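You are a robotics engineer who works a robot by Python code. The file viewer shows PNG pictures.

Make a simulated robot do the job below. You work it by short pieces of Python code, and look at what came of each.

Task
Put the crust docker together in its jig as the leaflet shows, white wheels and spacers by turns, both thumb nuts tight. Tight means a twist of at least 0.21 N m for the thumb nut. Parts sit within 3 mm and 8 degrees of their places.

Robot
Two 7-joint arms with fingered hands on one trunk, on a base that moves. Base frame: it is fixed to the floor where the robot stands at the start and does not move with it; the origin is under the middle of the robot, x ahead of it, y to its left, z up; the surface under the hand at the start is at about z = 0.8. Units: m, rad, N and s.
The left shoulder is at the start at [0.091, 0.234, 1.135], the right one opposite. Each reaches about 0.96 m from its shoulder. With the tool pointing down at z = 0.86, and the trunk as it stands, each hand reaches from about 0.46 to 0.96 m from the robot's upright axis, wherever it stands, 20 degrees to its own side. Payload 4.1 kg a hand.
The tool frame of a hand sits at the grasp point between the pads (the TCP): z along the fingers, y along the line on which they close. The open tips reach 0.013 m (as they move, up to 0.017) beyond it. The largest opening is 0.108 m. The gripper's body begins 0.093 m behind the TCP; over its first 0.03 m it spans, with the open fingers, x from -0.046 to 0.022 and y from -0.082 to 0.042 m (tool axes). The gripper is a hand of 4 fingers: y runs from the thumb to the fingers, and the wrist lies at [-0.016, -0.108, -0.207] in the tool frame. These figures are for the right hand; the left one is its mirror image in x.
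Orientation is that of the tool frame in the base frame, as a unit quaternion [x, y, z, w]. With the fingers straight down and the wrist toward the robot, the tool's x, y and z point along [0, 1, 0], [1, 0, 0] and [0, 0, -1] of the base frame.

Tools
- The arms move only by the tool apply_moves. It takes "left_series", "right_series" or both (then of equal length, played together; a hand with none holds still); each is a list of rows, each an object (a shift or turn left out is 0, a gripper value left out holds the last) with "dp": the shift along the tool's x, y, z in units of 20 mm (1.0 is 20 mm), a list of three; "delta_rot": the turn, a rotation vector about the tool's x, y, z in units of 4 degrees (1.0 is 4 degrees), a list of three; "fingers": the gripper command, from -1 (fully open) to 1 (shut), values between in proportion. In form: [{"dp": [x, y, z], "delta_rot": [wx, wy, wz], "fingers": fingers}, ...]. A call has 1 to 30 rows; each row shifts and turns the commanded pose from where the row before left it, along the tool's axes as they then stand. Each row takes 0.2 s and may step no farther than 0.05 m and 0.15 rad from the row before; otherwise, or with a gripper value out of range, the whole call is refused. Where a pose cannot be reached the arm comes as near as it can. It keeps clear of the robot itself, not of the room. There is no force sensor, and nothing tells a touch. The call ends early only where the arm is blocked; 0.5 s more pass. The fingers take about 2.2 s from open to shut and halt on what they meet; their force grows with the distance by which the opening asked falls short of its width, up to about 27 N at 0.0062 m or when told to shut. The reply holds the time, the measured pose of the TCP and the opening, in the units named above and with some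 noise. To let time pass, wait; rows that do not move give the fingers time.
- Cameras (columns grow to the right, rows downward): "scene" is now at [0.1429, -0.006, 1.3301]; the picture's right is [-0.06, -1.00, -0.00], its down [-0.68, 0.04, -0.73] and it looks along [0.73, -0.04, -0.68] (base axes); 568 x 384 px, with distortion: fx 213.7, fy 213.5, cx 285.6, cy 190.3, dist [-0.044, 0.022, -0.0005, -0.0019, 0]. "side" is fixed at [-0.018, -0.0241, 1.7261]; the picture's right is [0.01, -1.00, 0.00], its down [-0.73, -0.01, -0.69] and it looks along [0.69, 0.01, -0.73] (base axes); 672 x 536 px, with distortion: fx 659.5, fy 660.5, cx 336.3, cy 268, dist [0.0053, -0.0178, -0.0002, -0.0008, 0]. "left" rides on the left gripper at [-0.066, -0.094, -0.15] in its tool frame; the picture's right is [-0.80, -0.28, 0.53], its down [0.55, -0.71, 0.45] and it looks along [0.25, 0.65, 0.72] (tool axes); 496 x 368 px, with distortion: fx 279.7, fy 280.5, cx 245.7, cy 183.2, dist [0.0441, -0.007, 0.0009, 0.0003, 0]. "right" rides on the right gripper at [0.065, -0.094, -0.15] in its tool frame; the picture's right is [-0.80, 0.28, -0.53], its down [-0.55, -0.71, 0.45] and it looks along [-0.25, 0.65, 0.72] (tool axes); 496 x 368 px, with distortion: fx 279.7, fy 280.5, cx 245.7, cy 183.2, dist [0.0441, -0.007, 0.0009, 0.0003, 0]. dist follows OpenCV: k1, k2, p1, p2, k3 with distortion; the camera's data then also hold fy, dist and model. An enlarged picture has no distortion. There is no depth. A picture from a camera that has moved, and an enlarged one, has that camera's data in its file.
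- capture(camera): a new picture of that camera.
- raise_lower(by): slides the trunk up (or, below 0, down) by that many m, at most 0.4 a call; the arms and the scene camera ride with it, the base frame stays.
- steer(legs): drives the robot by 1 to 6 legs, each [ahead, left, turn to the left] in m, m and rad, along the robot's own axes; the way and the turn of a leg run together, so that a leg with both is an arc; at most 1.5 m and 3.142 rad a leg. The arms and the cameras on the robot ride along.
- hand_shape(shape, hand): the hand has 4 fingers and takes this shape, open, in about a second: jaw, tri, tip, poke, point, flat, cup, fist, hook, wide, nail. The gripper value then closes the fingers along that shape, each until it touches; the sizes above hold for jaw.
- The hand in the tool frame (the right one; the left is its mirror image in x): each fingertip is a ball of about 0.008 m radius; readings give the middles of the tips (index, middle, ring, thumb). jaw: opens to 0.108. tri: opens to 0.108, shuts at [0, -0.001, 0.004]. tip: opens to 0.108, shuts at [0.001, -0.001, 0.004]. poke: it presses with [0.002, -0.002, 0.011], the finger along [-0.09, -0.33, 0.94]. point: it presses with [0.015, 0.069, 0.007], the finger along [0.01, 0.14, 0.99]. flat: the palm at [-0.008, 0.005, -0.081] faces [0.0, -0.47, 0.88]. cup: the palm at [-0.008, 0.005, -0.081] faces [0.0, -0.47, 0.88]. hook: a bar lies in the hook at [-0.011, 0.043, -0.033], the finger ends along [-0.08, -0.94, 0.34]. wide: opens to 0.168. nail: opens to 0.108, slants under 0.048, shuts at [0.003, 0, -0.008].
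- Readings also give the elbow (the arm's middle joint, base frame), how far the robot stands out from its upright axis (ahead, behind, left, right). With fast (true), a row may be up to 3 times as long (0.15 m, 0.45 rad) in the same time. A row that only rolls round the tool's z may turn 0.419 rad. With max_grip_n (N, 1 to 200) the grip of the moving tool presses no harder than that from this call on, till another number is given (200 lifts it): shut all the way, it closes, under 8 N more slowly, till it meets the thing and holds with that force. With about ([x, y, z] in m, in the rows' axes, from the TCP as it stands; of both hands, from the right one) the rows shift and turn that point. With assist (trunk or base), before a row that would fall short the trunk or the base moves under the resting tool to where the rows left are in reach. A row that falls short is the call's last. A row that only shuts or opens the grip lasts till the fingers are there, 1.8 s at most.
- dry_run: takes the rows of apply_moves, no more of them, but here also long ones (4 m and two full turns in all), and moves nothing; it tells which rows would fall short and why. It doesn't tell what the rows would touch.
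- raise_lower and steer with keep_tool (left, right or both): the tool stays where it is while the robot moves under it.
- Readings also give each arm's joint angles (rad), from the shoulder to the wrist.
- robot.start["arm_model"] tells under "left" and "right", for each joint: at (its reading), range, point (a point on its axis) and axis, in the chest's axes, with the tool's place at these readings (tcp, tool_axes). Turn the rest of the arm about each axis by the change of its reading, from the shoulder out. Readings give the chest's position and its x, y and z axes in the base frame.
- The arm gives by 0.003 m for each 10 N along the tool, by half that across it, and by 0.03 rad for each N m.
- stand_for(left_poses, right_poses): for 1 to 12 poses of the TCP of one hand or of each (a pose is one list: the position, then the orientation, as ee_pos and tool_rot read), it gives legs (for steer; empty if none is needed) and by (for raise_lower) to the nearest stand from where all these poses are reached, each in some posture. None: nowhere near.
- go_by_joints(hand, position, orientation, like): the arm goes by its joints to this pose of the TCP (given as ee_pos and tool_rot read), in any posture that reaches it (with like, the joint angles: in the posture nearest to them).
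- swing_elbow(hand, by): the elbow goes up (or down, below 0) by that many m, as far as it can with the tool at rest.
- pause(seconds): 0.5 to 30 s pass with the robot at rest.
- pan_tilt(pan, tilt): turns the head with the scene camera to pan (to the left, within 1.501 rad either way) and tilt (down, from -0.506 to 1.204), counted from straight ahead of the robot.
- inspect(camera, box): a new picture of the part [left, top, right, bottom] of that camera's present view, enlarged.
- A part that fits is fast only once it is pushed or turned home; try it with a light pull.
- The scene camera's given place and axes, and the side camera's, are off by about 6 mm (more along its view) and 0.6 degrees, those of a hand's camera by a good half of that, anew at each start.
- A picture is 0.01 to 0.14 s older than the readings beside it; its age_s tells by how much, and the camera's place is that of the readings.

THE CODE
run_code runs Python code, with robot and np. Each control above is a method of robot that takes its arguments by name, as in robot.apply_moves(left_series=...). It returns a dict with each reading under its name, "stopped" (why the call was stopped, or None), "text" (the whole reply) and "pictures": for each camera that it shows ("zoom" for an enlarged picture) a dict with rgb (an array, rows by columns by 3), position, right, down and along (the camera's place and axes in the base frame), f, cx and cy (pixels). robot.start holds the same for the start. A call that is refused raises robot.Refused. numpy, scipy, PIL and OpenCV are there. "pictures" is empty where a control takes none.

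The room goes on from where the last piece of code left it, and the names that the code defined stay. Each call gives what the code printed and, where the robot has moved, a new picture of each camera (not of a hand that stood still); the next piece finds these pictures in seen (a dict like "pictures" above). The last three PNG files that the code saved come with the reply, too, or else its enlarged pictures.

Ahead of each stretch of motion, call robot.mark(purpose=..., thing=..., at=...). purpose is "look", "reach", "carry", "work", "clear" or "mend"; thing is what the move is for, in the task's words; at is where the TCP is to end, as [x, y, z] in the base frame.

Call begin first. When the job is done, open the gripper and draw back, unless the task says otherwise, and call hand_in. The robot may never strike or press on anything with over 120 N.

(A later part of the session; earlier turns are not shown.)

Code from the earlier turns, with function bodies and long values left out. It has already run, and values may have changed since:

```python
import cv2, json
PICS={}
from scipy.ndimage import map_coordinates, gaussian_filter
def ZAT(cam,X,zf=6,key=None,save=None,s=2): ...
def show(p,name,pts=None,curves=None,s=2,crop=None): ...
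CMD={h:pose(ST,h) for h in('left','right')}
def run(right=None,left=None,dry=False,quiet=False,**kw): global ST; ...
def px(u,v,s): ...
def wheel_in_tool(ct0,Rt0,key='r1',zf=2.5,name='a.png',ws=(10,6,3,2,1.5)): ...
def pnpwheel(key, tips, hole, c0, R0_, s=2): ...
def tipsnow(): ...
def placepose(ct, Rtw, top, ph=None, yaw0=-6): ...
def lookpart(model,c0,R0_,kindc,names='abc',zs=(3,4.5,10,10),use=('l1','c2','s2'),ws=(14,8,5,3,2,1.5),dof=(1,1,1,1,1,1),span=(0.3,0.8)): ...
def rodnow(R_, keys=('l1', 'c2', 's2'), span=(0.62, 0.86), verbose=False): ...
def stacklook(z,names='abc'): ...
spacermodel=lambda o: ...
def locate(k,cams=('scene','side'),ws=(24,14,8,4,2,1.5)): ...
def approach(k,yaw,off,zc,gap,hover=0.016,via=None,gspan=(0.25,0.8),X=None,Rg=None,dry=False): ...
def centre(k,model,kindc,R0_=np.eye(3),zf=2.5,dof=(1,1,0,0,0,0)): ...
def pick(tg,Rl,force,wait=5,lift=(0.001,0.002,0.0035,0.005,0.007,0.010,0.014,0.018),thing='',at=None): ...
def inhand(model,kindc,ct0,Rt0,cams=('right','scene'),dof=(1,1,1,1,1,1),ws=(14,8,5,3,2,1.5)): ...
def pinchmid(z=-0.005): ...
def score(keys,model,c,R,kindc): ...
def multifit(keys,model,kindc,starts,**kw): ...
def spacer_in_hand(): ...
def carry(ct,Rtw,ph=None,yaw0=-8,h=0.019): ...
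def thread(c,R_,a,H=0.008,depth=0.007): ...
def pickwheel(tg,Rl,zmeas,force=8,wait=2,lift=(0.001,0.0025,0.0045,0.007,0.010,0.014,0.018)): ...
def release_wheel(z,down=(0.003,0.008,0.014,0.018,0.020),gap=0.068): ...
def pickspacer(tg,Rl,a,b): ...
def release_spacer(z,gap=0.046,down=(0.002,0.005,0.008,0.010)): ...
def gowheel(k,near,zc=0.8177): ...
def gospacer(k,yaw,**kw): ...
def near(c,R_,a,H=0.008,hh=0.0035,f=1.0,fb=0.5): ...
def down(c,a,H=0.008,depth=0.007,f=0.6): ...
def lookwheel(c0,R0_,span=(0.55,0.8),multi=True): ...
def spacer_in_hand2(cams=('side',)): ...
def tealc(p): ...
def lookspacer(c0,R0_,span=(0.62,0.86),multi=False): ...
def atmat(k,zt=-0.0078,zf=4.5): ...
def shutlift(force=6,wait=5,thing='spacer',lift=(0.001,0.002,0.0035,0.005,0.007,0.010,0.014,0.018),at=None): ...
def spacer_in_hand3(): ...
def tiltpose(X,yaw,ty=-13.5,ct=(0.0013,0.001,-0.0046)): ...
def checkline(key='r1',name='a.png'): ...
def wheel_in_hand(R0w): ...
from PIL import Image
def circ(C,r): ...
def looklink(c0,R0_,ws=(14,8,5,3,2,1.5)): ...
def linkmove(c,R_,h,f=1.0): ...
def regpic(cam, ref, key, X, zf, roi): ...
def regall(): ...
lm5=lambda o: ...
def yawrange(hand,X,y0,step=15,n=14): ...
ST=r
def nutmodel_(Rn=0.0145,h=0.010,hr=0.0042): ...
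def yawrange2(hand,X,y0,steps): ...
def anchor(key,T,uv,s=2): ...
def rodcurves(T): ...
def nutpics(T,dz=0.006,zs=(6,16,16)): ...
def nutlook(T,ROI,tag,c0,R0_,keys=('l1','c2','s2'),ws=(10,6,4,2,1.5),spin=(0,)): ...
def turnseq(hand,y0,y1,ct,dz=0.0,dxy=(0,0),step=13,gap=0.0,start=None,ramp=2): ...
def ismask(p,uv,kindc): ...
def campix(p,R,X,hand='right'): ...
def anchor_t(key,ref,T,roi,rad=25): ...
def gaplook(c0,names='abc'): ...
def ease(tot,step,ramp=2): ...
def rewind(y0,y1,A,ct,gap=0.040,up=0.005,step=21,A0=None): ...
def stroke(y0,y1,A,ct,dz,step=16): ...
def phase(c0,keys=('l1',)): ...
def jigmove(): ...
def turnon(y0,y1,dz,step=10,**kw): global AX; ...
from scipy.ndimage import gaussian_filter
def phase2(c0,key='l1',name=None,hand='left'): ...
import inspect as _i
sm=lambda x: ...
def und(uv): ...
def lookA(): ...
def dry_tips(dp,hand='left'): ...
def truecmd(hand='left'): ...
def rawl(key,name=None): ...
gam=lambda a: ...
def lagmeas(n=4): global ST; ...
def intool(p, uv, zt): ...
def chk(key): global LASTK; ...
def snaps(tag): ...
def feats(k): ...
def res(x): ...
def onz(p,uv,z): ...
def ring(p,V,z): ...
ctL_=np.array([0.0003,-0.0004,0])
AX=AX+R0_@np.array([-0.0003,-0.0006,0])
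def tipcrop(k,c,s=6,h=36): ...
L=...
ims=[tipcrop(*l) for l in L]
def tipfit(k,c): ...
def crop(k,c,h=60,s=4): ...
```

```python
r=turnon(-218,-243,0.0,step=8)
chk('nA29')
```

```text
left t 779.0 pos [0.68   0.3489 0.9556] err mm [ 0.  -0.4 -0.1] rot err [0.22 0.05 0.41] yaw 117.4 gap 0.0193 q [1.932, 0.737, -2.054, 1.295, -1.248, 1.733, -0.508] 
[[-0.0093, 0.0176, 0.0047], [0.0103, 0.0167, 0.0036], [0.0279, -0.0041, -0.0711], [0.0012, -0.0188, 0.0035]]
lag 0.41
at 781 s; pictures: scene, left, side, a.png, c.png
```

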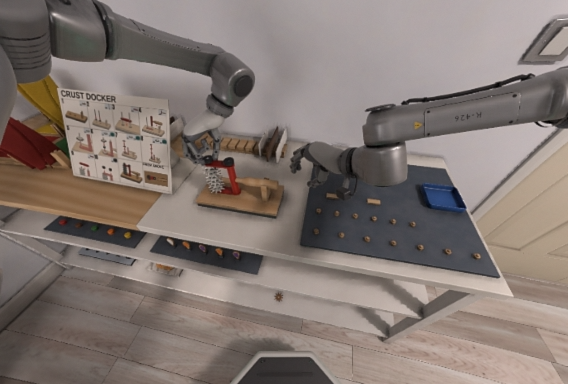

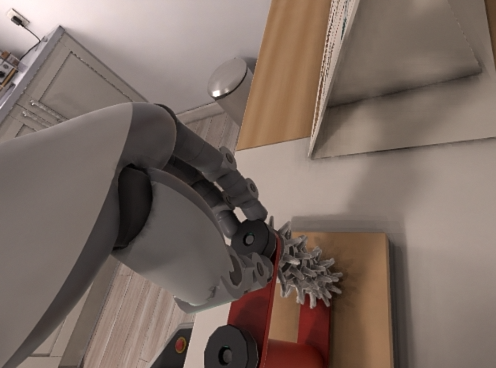

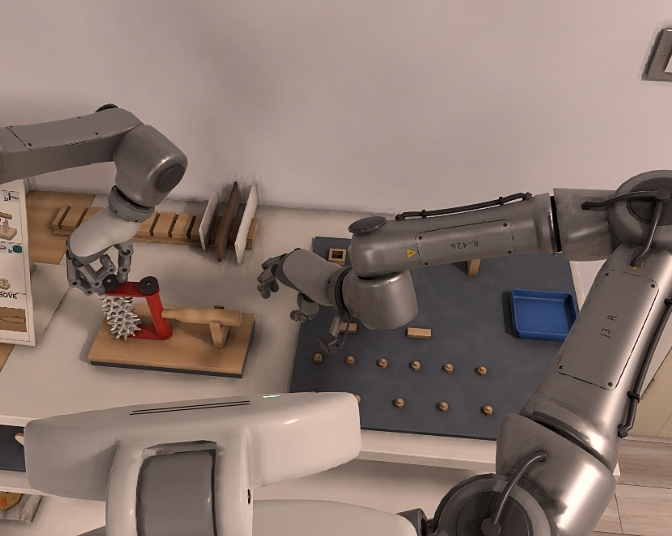

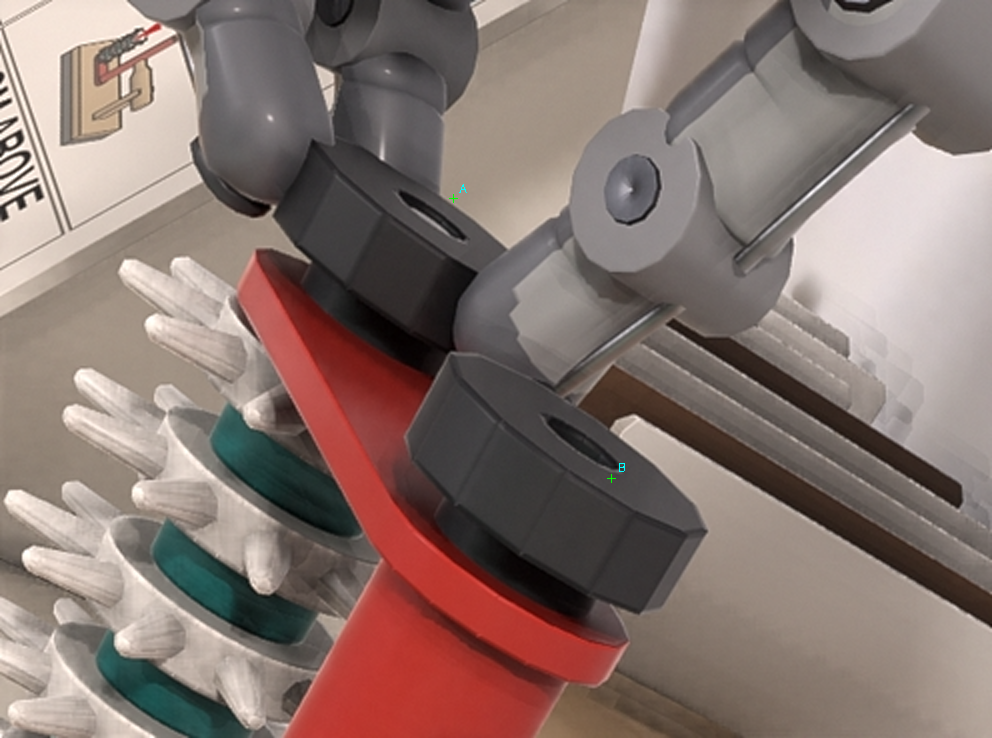

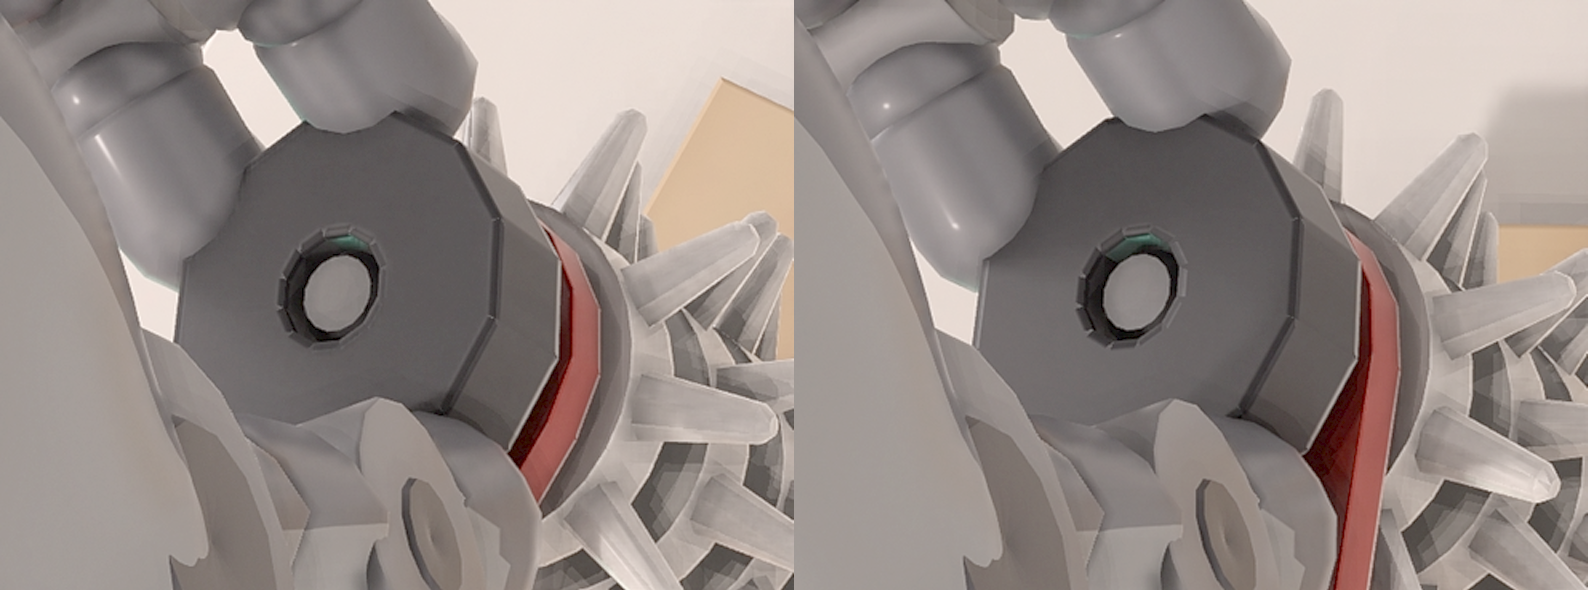

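```python
r=turnon(-243,-267,0.0,step=8)
chk('nA30')
```

```text
left t 786.3 pos [0.679  0.3477 0.9551] err mm [-1.2 -1.5 -0.6] rot err [-0.    0.11  0.32] yaw 93.3 gap 0.0192 q [1.976, 0.799, -2.032, 1.478, -1.44, 1.599, -0.745] 
[[-0.0078, 0.0188, 0.0042], [0.0098, 0.0139, 0.0024], [0.0279, -0.0041, -0.0711], [0.0012, -0.0188, 0.0035]]
lag 0.32
at 788 s; pictures: scene, left, side, a.png, c.png
```

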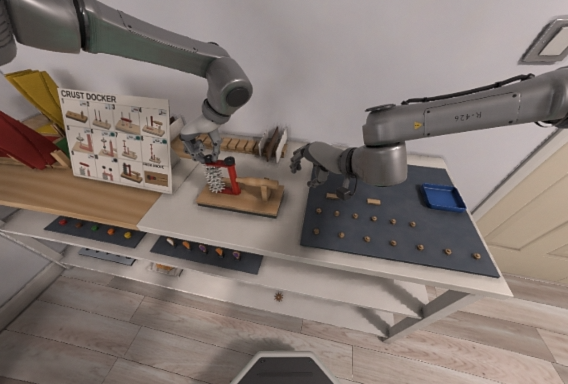

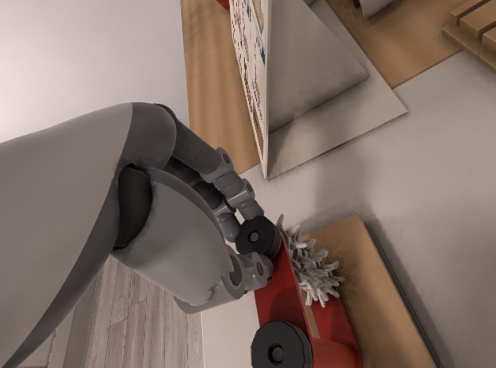

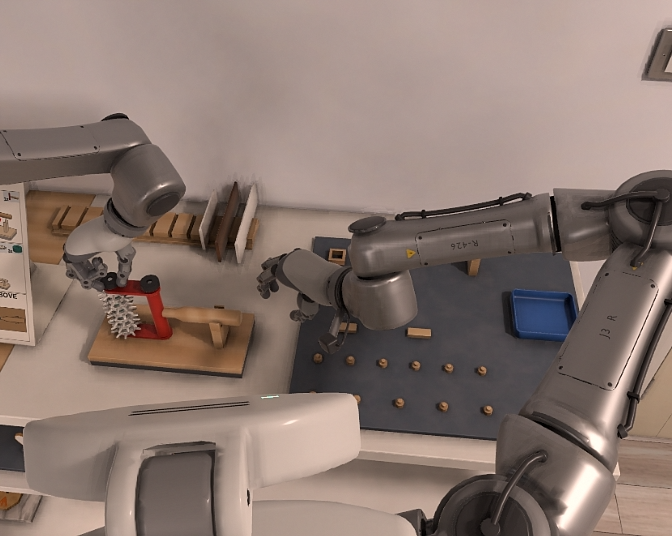

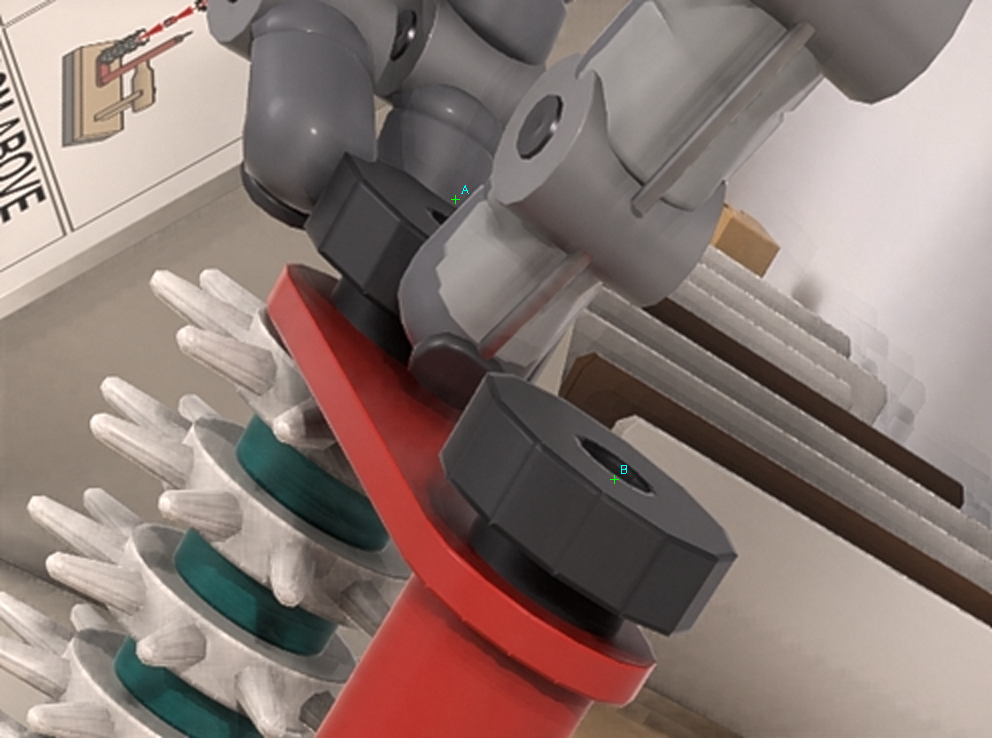

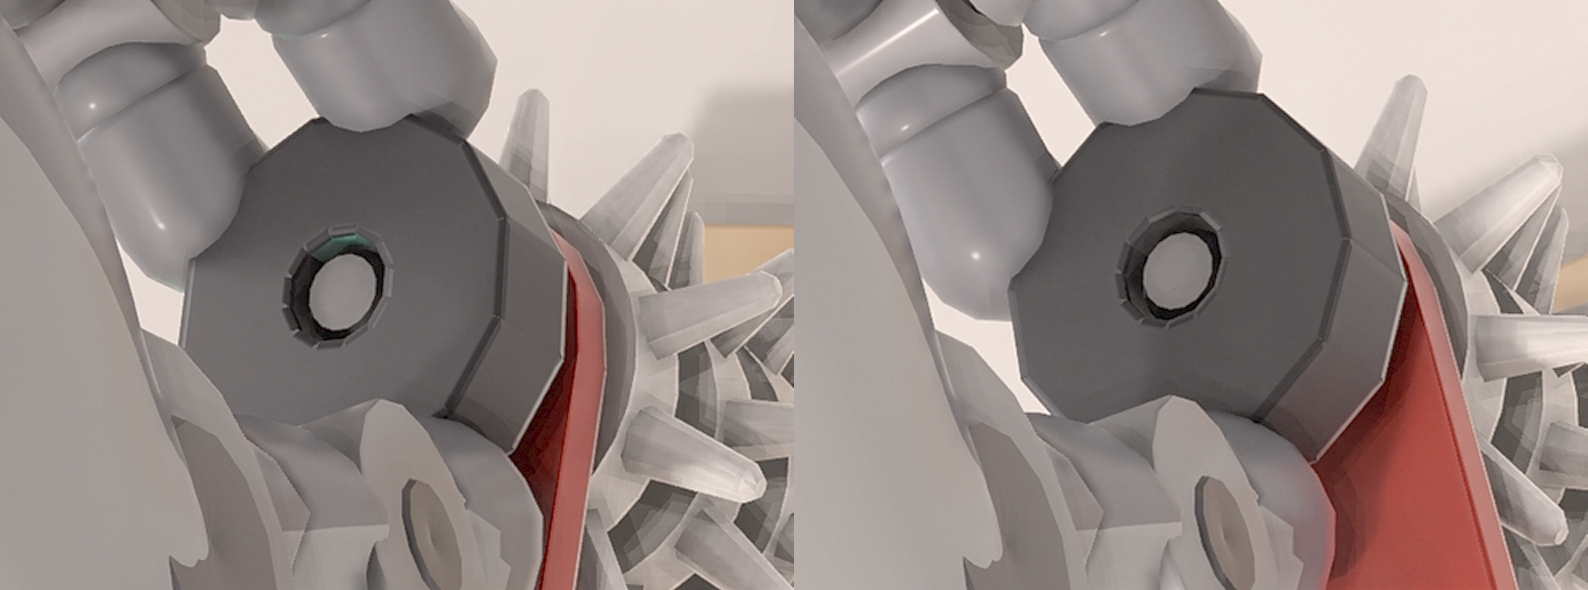

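```python
robot.mark(purpose='work',thing='thumb nut on the wheel rod',at=[float(a) for a in AX])
r=run(left=rewind(-267,-154,AX,ctL_,gap=0.042,step=19)); print(r['left_fingertips'])
LASTK='nA24'; chk('nA31')
```

```text
left t 792.4 pos [0.6789 0.3481 0.9555] err mm [-0.5 -0.8 -0.2] rot err [0.02 0.26 0.24] yaw -153.8 gap 0.043 q [1.742, 0.819, -2.039, 0.998, -0.555, 1.754, 0.628] 
[[-0.0084, 0.029, 0.0039], [0.01, 0.0294, 0.0045], [0.0271, -0.0075, -0.0603], [0.0023, -0.0292, 0.0027]]
lag 0.24
at 792 s; pictures: scene, left, side, a.png, c.png
```

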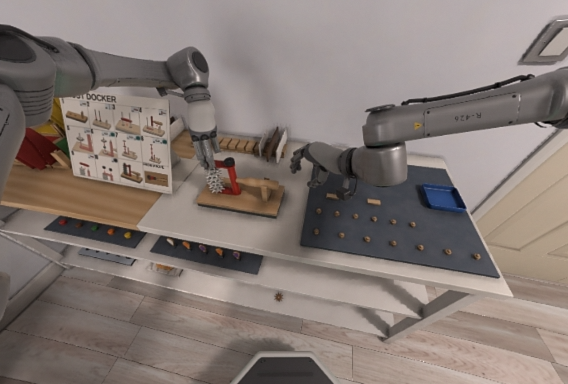

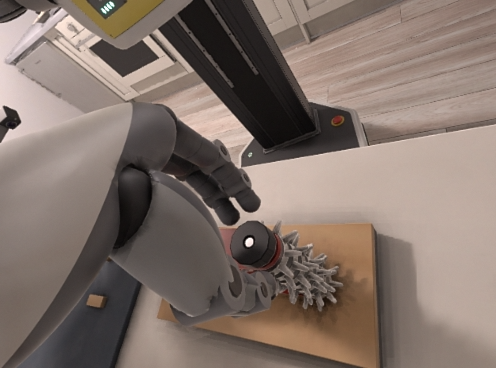

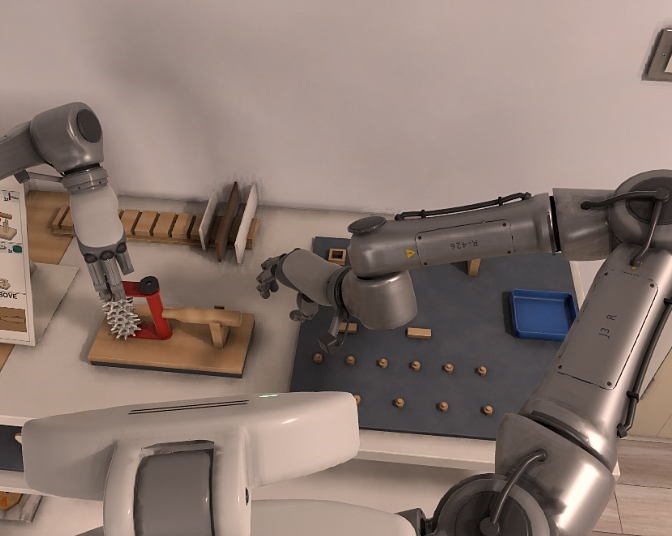

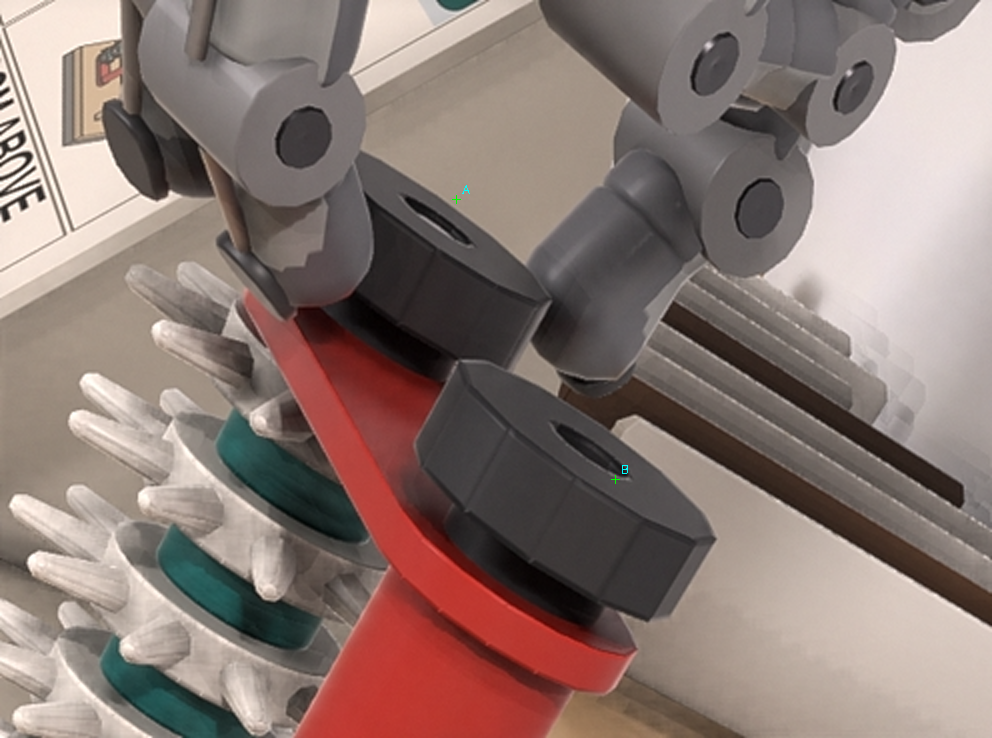

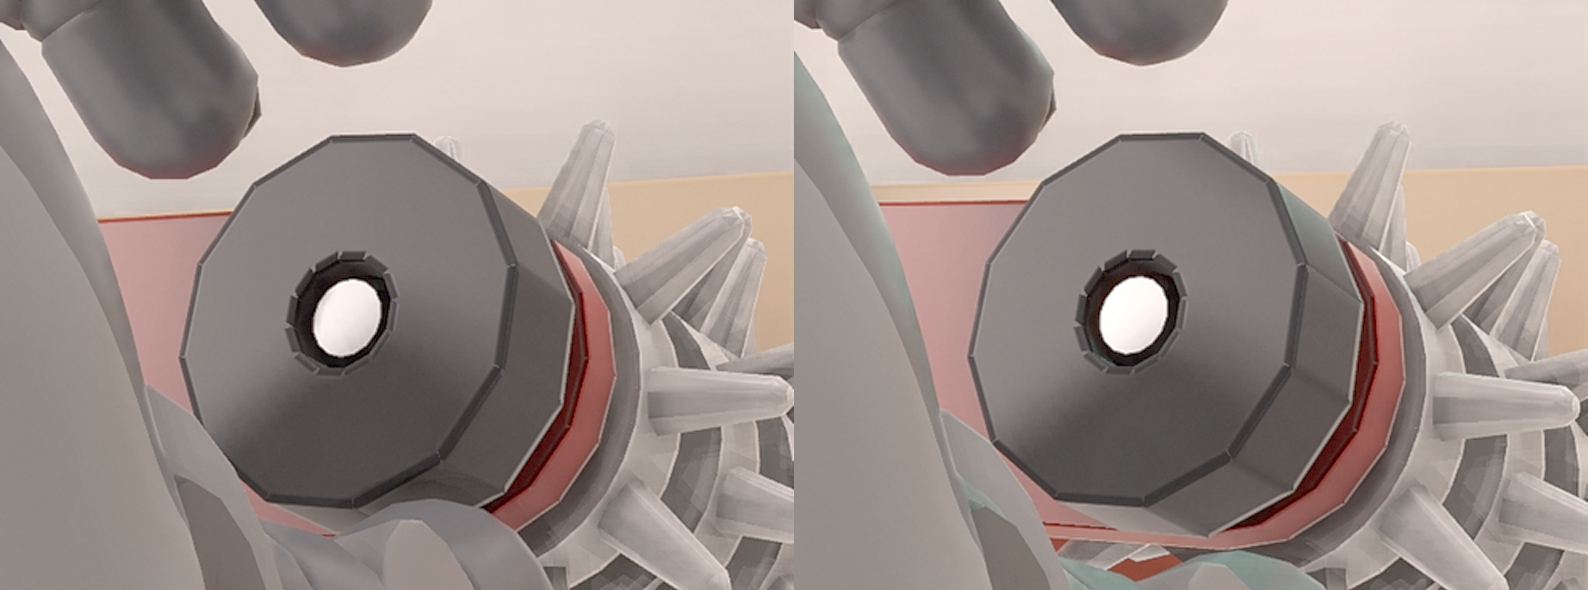

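```python
g,R0_=CMD['left']
r=run(left=[(g,R0_,0.0)]*7+stroke(-154,-171,AX,ctL_,0.0,step=5)[1:],max_grip_n=27); print(r['left_fingertips'])
LASTK='nA26'; chk('nA32')
```

```text
left t 796.1 pos [0.6792 0.3474 0.9549] err mm [-0.2 -1.6 -0.8] rot err [ 0.09 -0.07  0.33] yaw -170.7 gap 0.0187 q [1.761, 0.766, -2.037, 0.972, -0.681, 1.841, 0.389] 
[[-0.0101, 0.0177, 0.0034], [0.0096, 0.0162, 0.0034], [0.0267, -0.0056, -0.0717], [0.0008, -0.0191, 0.0035]]
lag 0.33
at 796 s; pictures: scene, left, side, a.png, c.png
```

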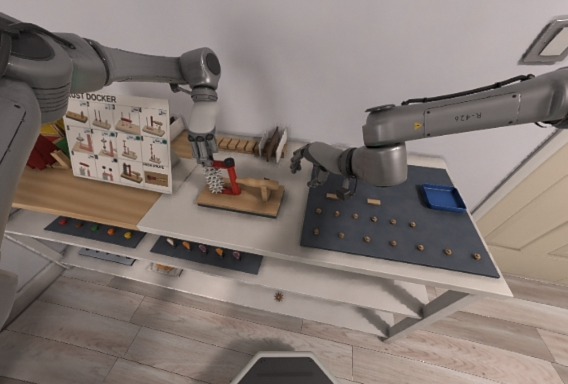

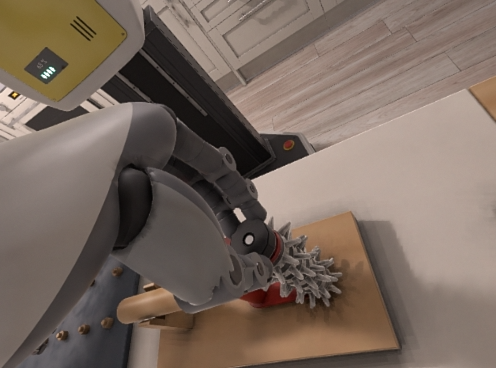

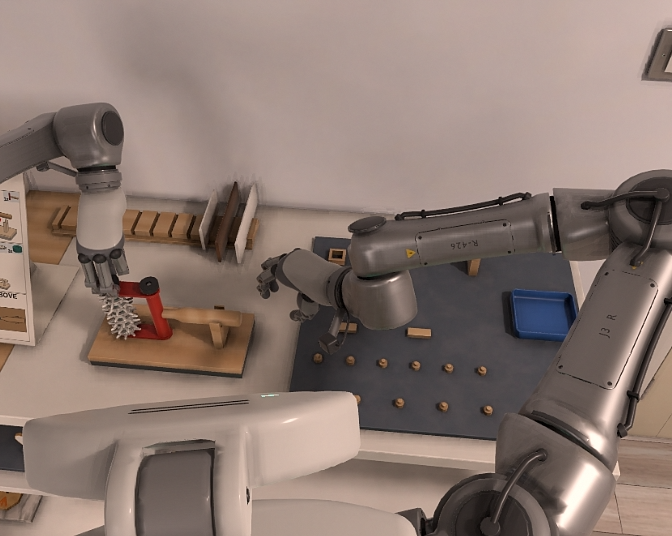

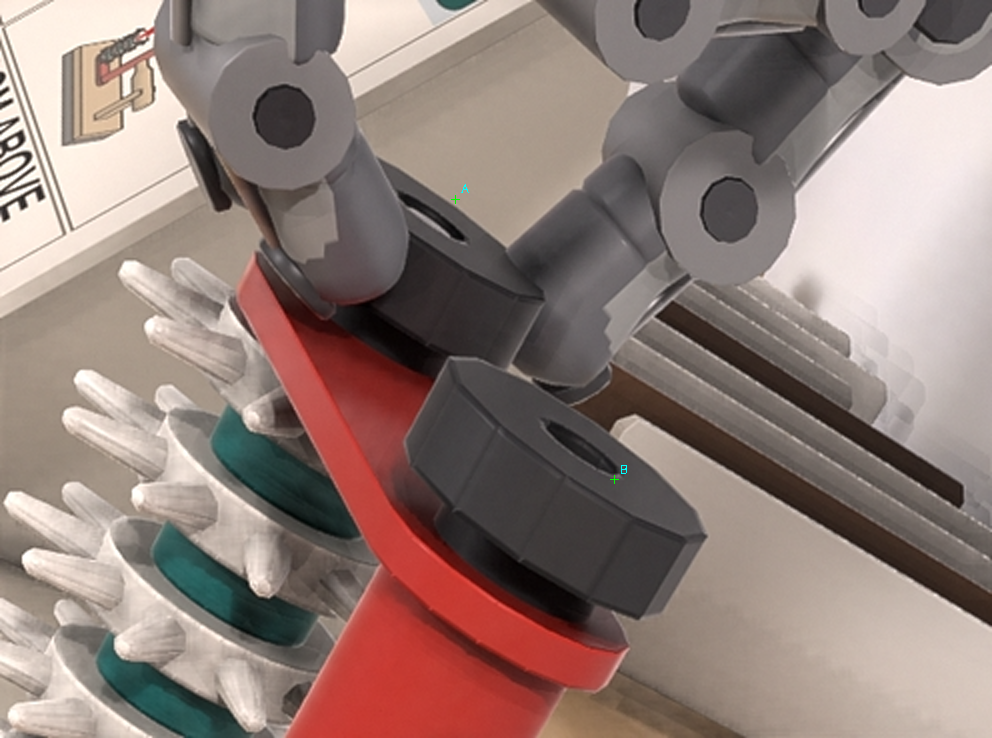

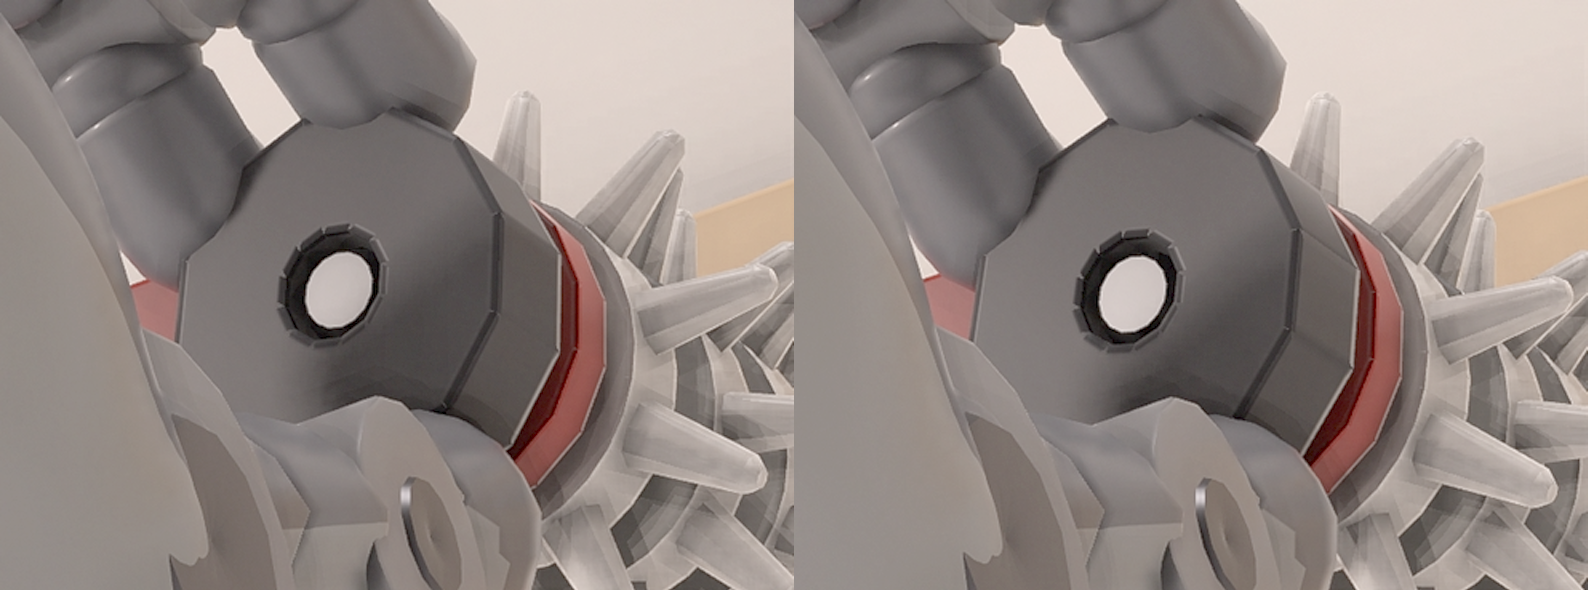

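```python
w=np.array([0.668,0.345,0.937])
ZAT('right',[w],12,'t1'); ZAT('scene',[w],16,'t2'); ZAT('side',[w],18,'t3')
Image.fromarray(gam(show(PICS['t1'],None))).save('a.png'); Image.fromarray(gam(show(PICS['t2'],None))).save('b.png'); Image.fromarray(gam(show(PICS['t3'],None,s=1.5))).save('c.png')
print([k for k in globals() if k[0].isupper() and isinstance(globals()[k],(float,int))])
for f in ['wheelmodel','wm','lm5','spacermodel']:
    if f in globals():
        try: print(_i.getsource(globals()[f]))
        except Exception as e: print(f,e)
```

```text
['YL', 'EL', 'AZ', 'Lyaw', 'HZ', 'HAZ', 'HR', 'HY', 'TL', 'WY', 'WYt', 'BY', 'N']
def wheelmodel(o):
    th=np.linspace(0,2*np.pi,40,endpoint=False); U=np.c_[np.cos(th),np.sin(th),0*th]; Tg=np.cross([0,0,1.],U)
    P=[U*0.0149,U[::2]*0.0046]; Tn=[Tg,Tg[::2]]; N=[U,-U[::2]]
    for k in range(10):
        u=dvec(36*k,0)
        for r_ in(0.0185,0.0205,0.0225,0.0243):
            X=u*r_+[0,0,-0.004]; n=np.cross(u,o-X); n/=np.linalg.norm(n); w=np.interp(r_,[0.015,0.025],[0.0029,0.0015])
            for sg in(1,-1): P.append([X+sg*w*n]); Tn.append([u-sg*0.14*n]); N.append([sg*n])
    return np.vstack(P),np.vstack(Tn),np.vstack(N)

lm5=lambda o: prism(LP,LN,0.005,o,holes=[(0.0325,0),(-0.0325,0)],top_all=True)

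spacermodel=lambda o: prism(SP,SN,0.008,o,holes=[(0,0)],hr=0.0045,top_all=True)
at 796 s; pictures: a.png, b.png, c.png
```

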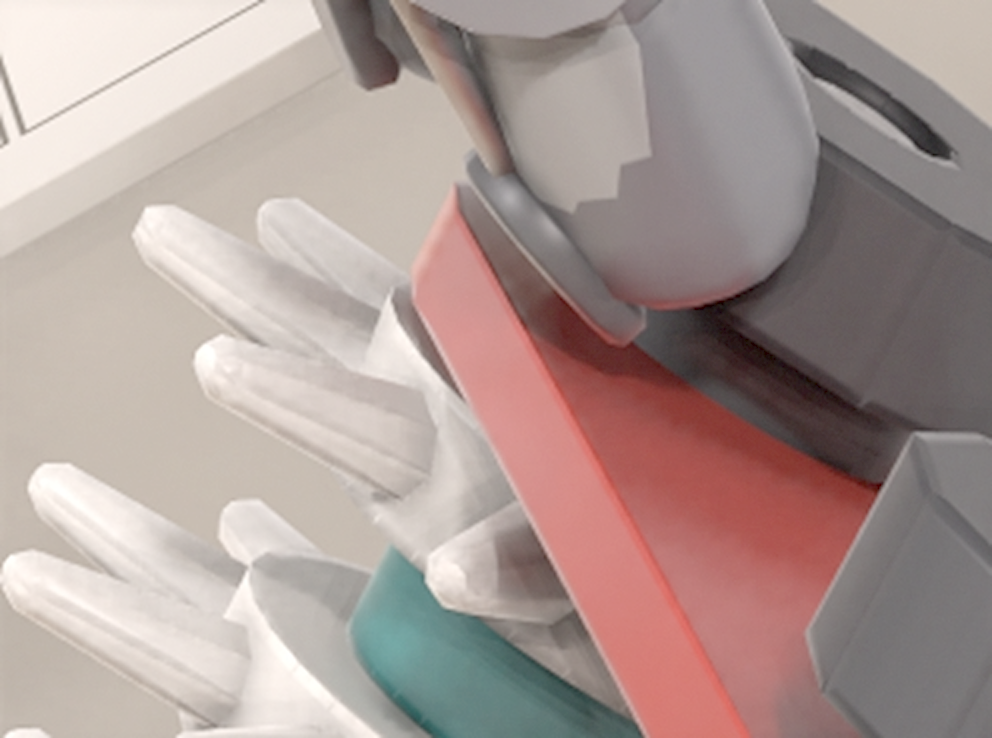

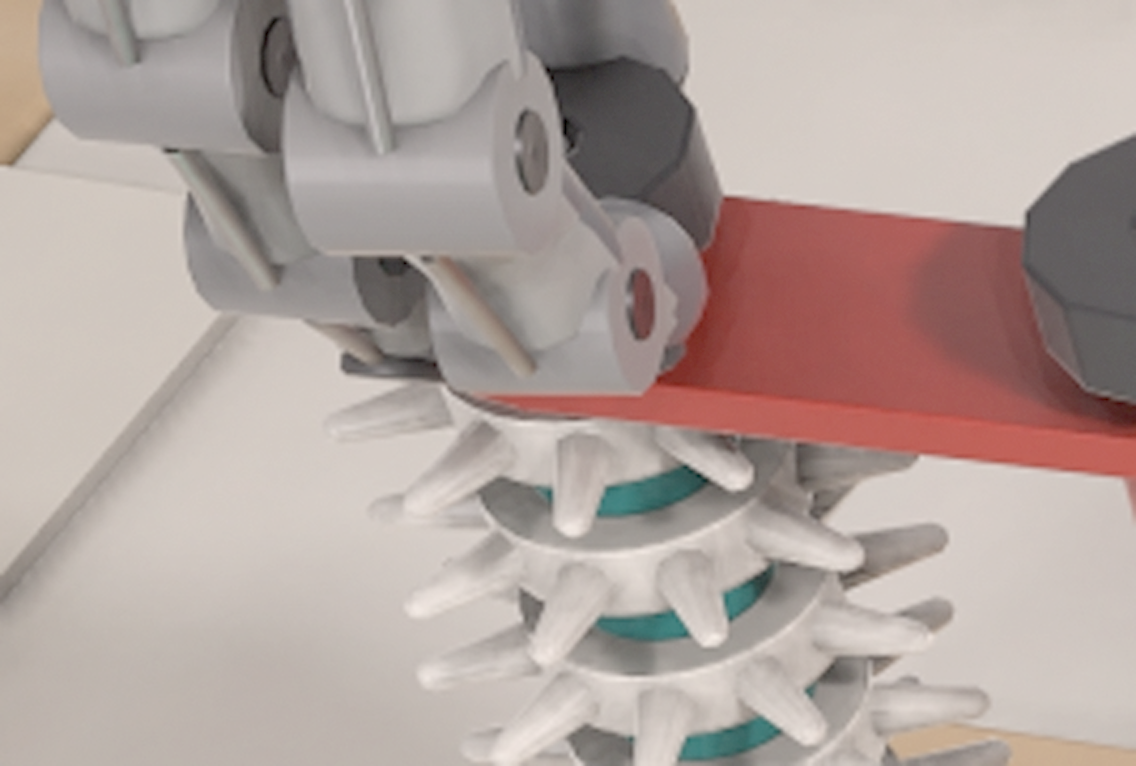

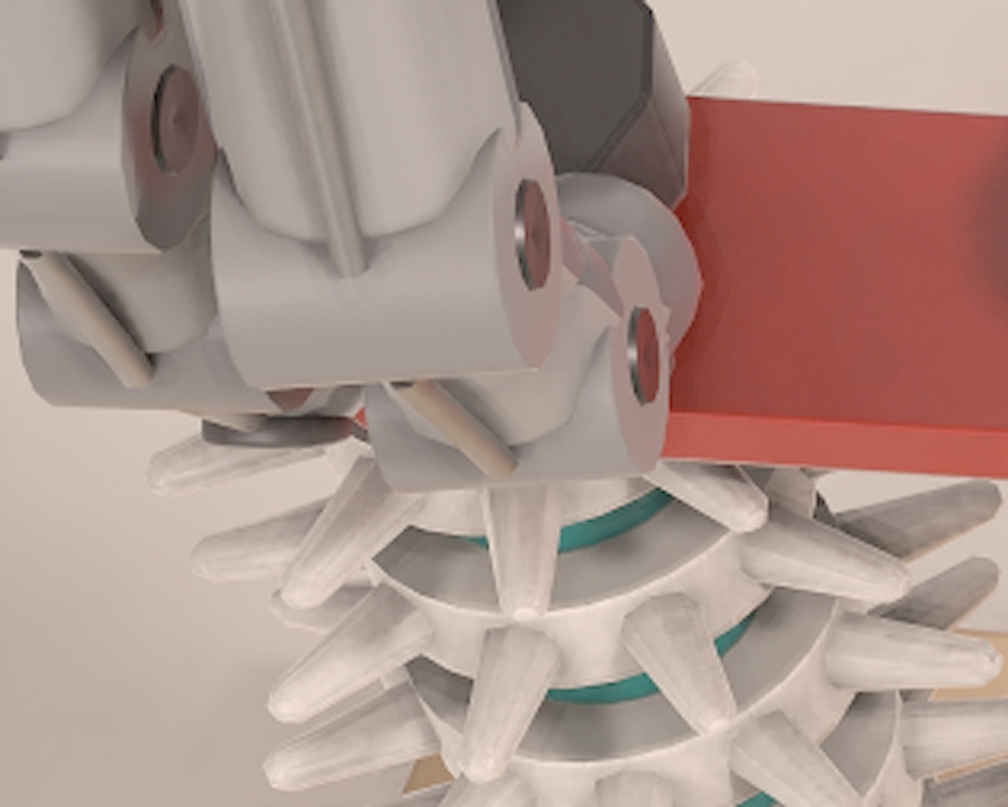

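```python
r=turnon(-171,-198,0.0,step=8)
chk('nA33')
```

```text
left t 797.9 pos [0.6794 0.3474 0.9551] err mm [-0.2 -1.8 -0.6] rot err [-0.04  0.25  0.59] yaw 162.6 gap 0.0185 q [1.827, 0.712, -2.07, 1.018, -0.876, 1.881, 0.005] 
[[-0.0092, 0.0179, 0.0039], [0.0096, 0.0162, 0.0034], [0.0267, -0.0056, -0.0717], [0.0008, -0.0191, 0.0035]]
lag 0.59
at 798 s; pictures: scene, left, side, a.png, c.png
```

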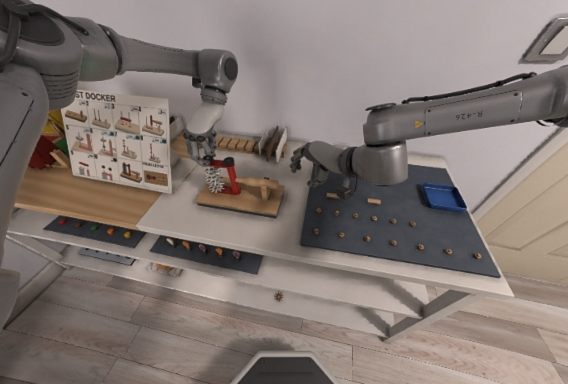

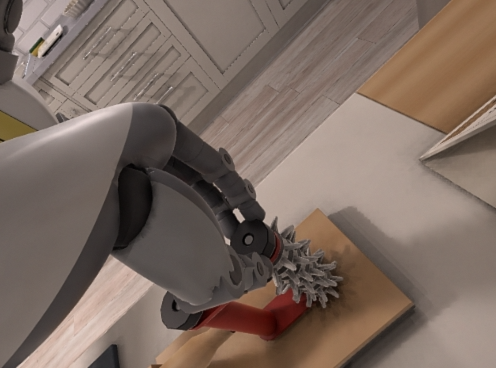

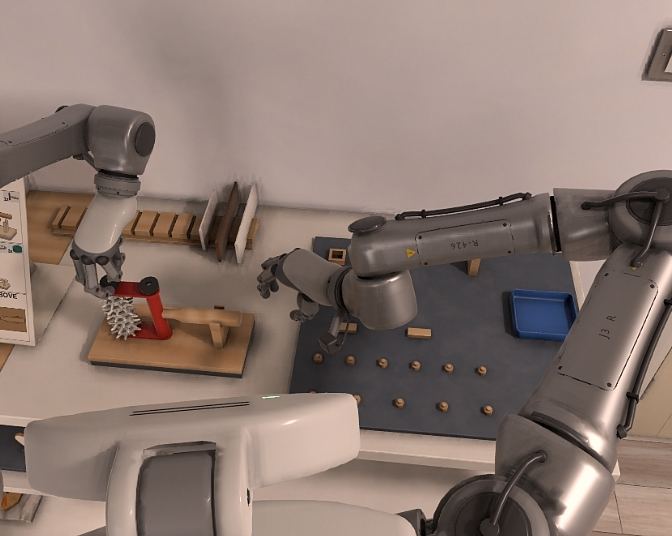

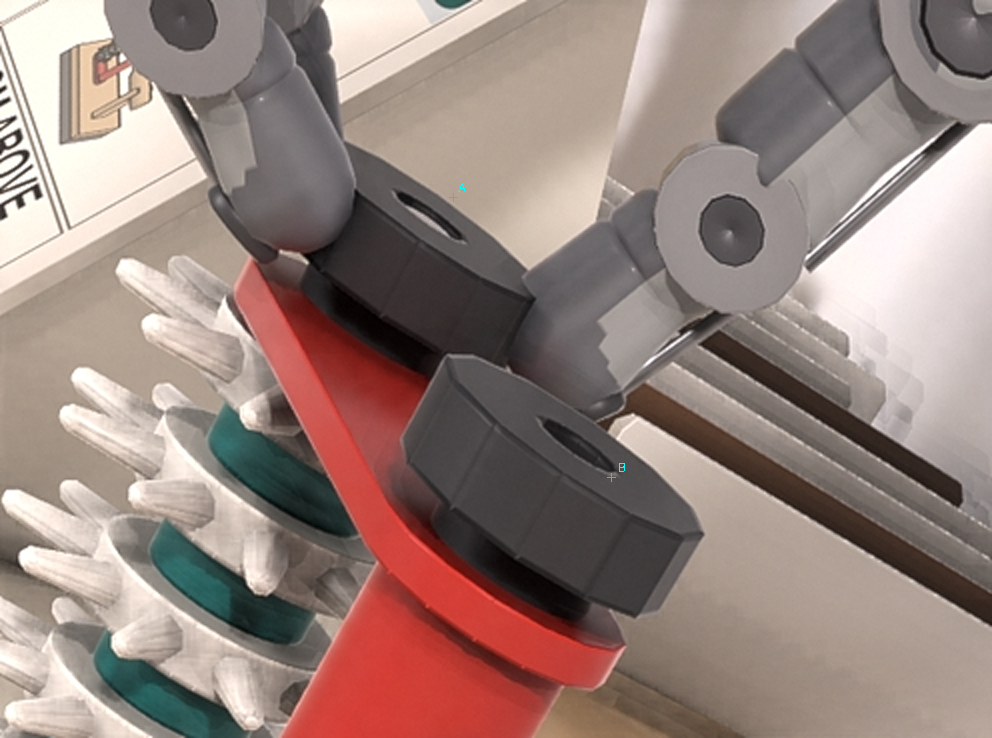

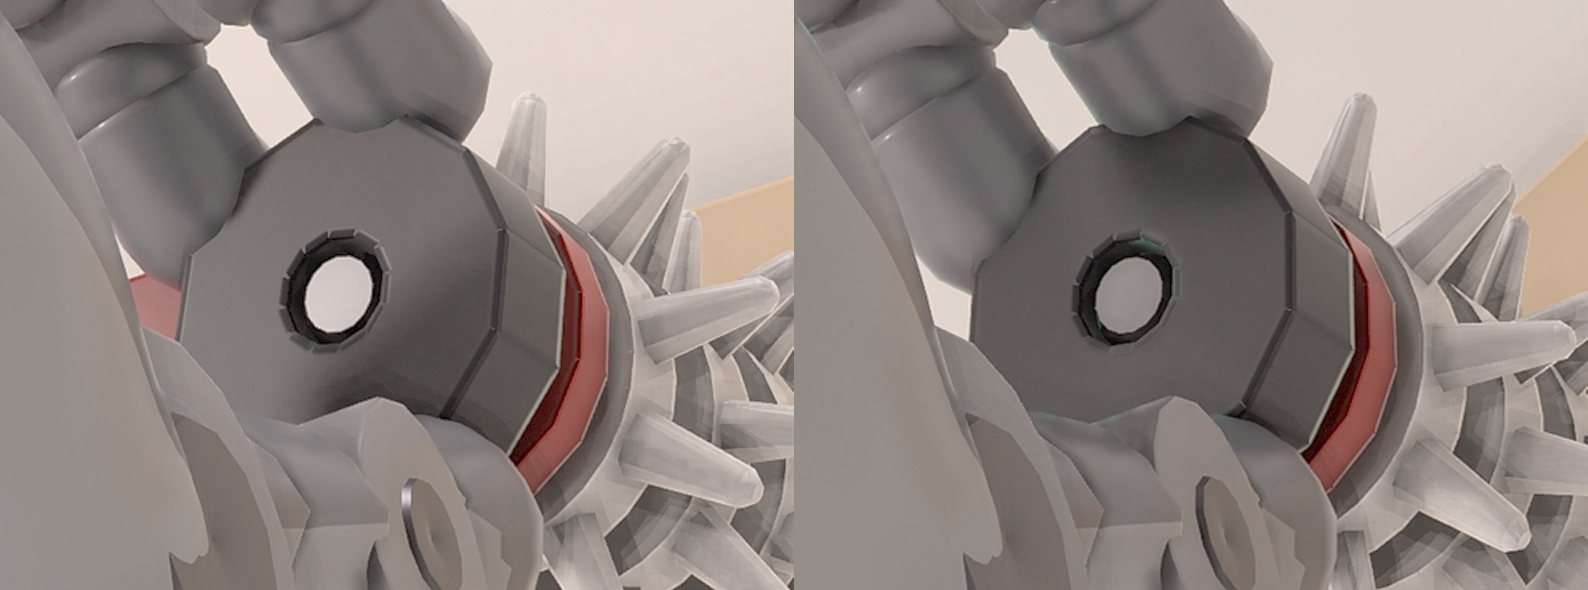

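```python
BOX={'cab':[100,0,200,74],'jigc':[375,270,455,330],'tab':[320,60,400,120],'jigr':[400,120,480,180],'mat':[30,290,130,364],'floor':[200,30,300,104],'cab2':[260,0,360,74]}
snaps('p1_'); STp1=ST
r=turnon(-198,-207,0.0,step=4)
chk('nA34')
```

```text
left t 799.4 pos [0.6779 0.3488 0.9553] err mm [-1.8 -0.5 -0.4] rot err [-0.18  0.29  0.09] yaw 153.1 gap 0.0182 q [1.847, 0.71, -2.065, 1.061, -0.955, 1.871, -0.11] 
[[-0.0097, 0.0169, 0.0032], [0.0096, 0.0162, 0.0034], [0.0267, -0.0056, -0.0717], [0.0008, -0.0191, 0.0035]]
lag 0.09
at 800 s; pictures: scene, left, side, a.png, c.png
```

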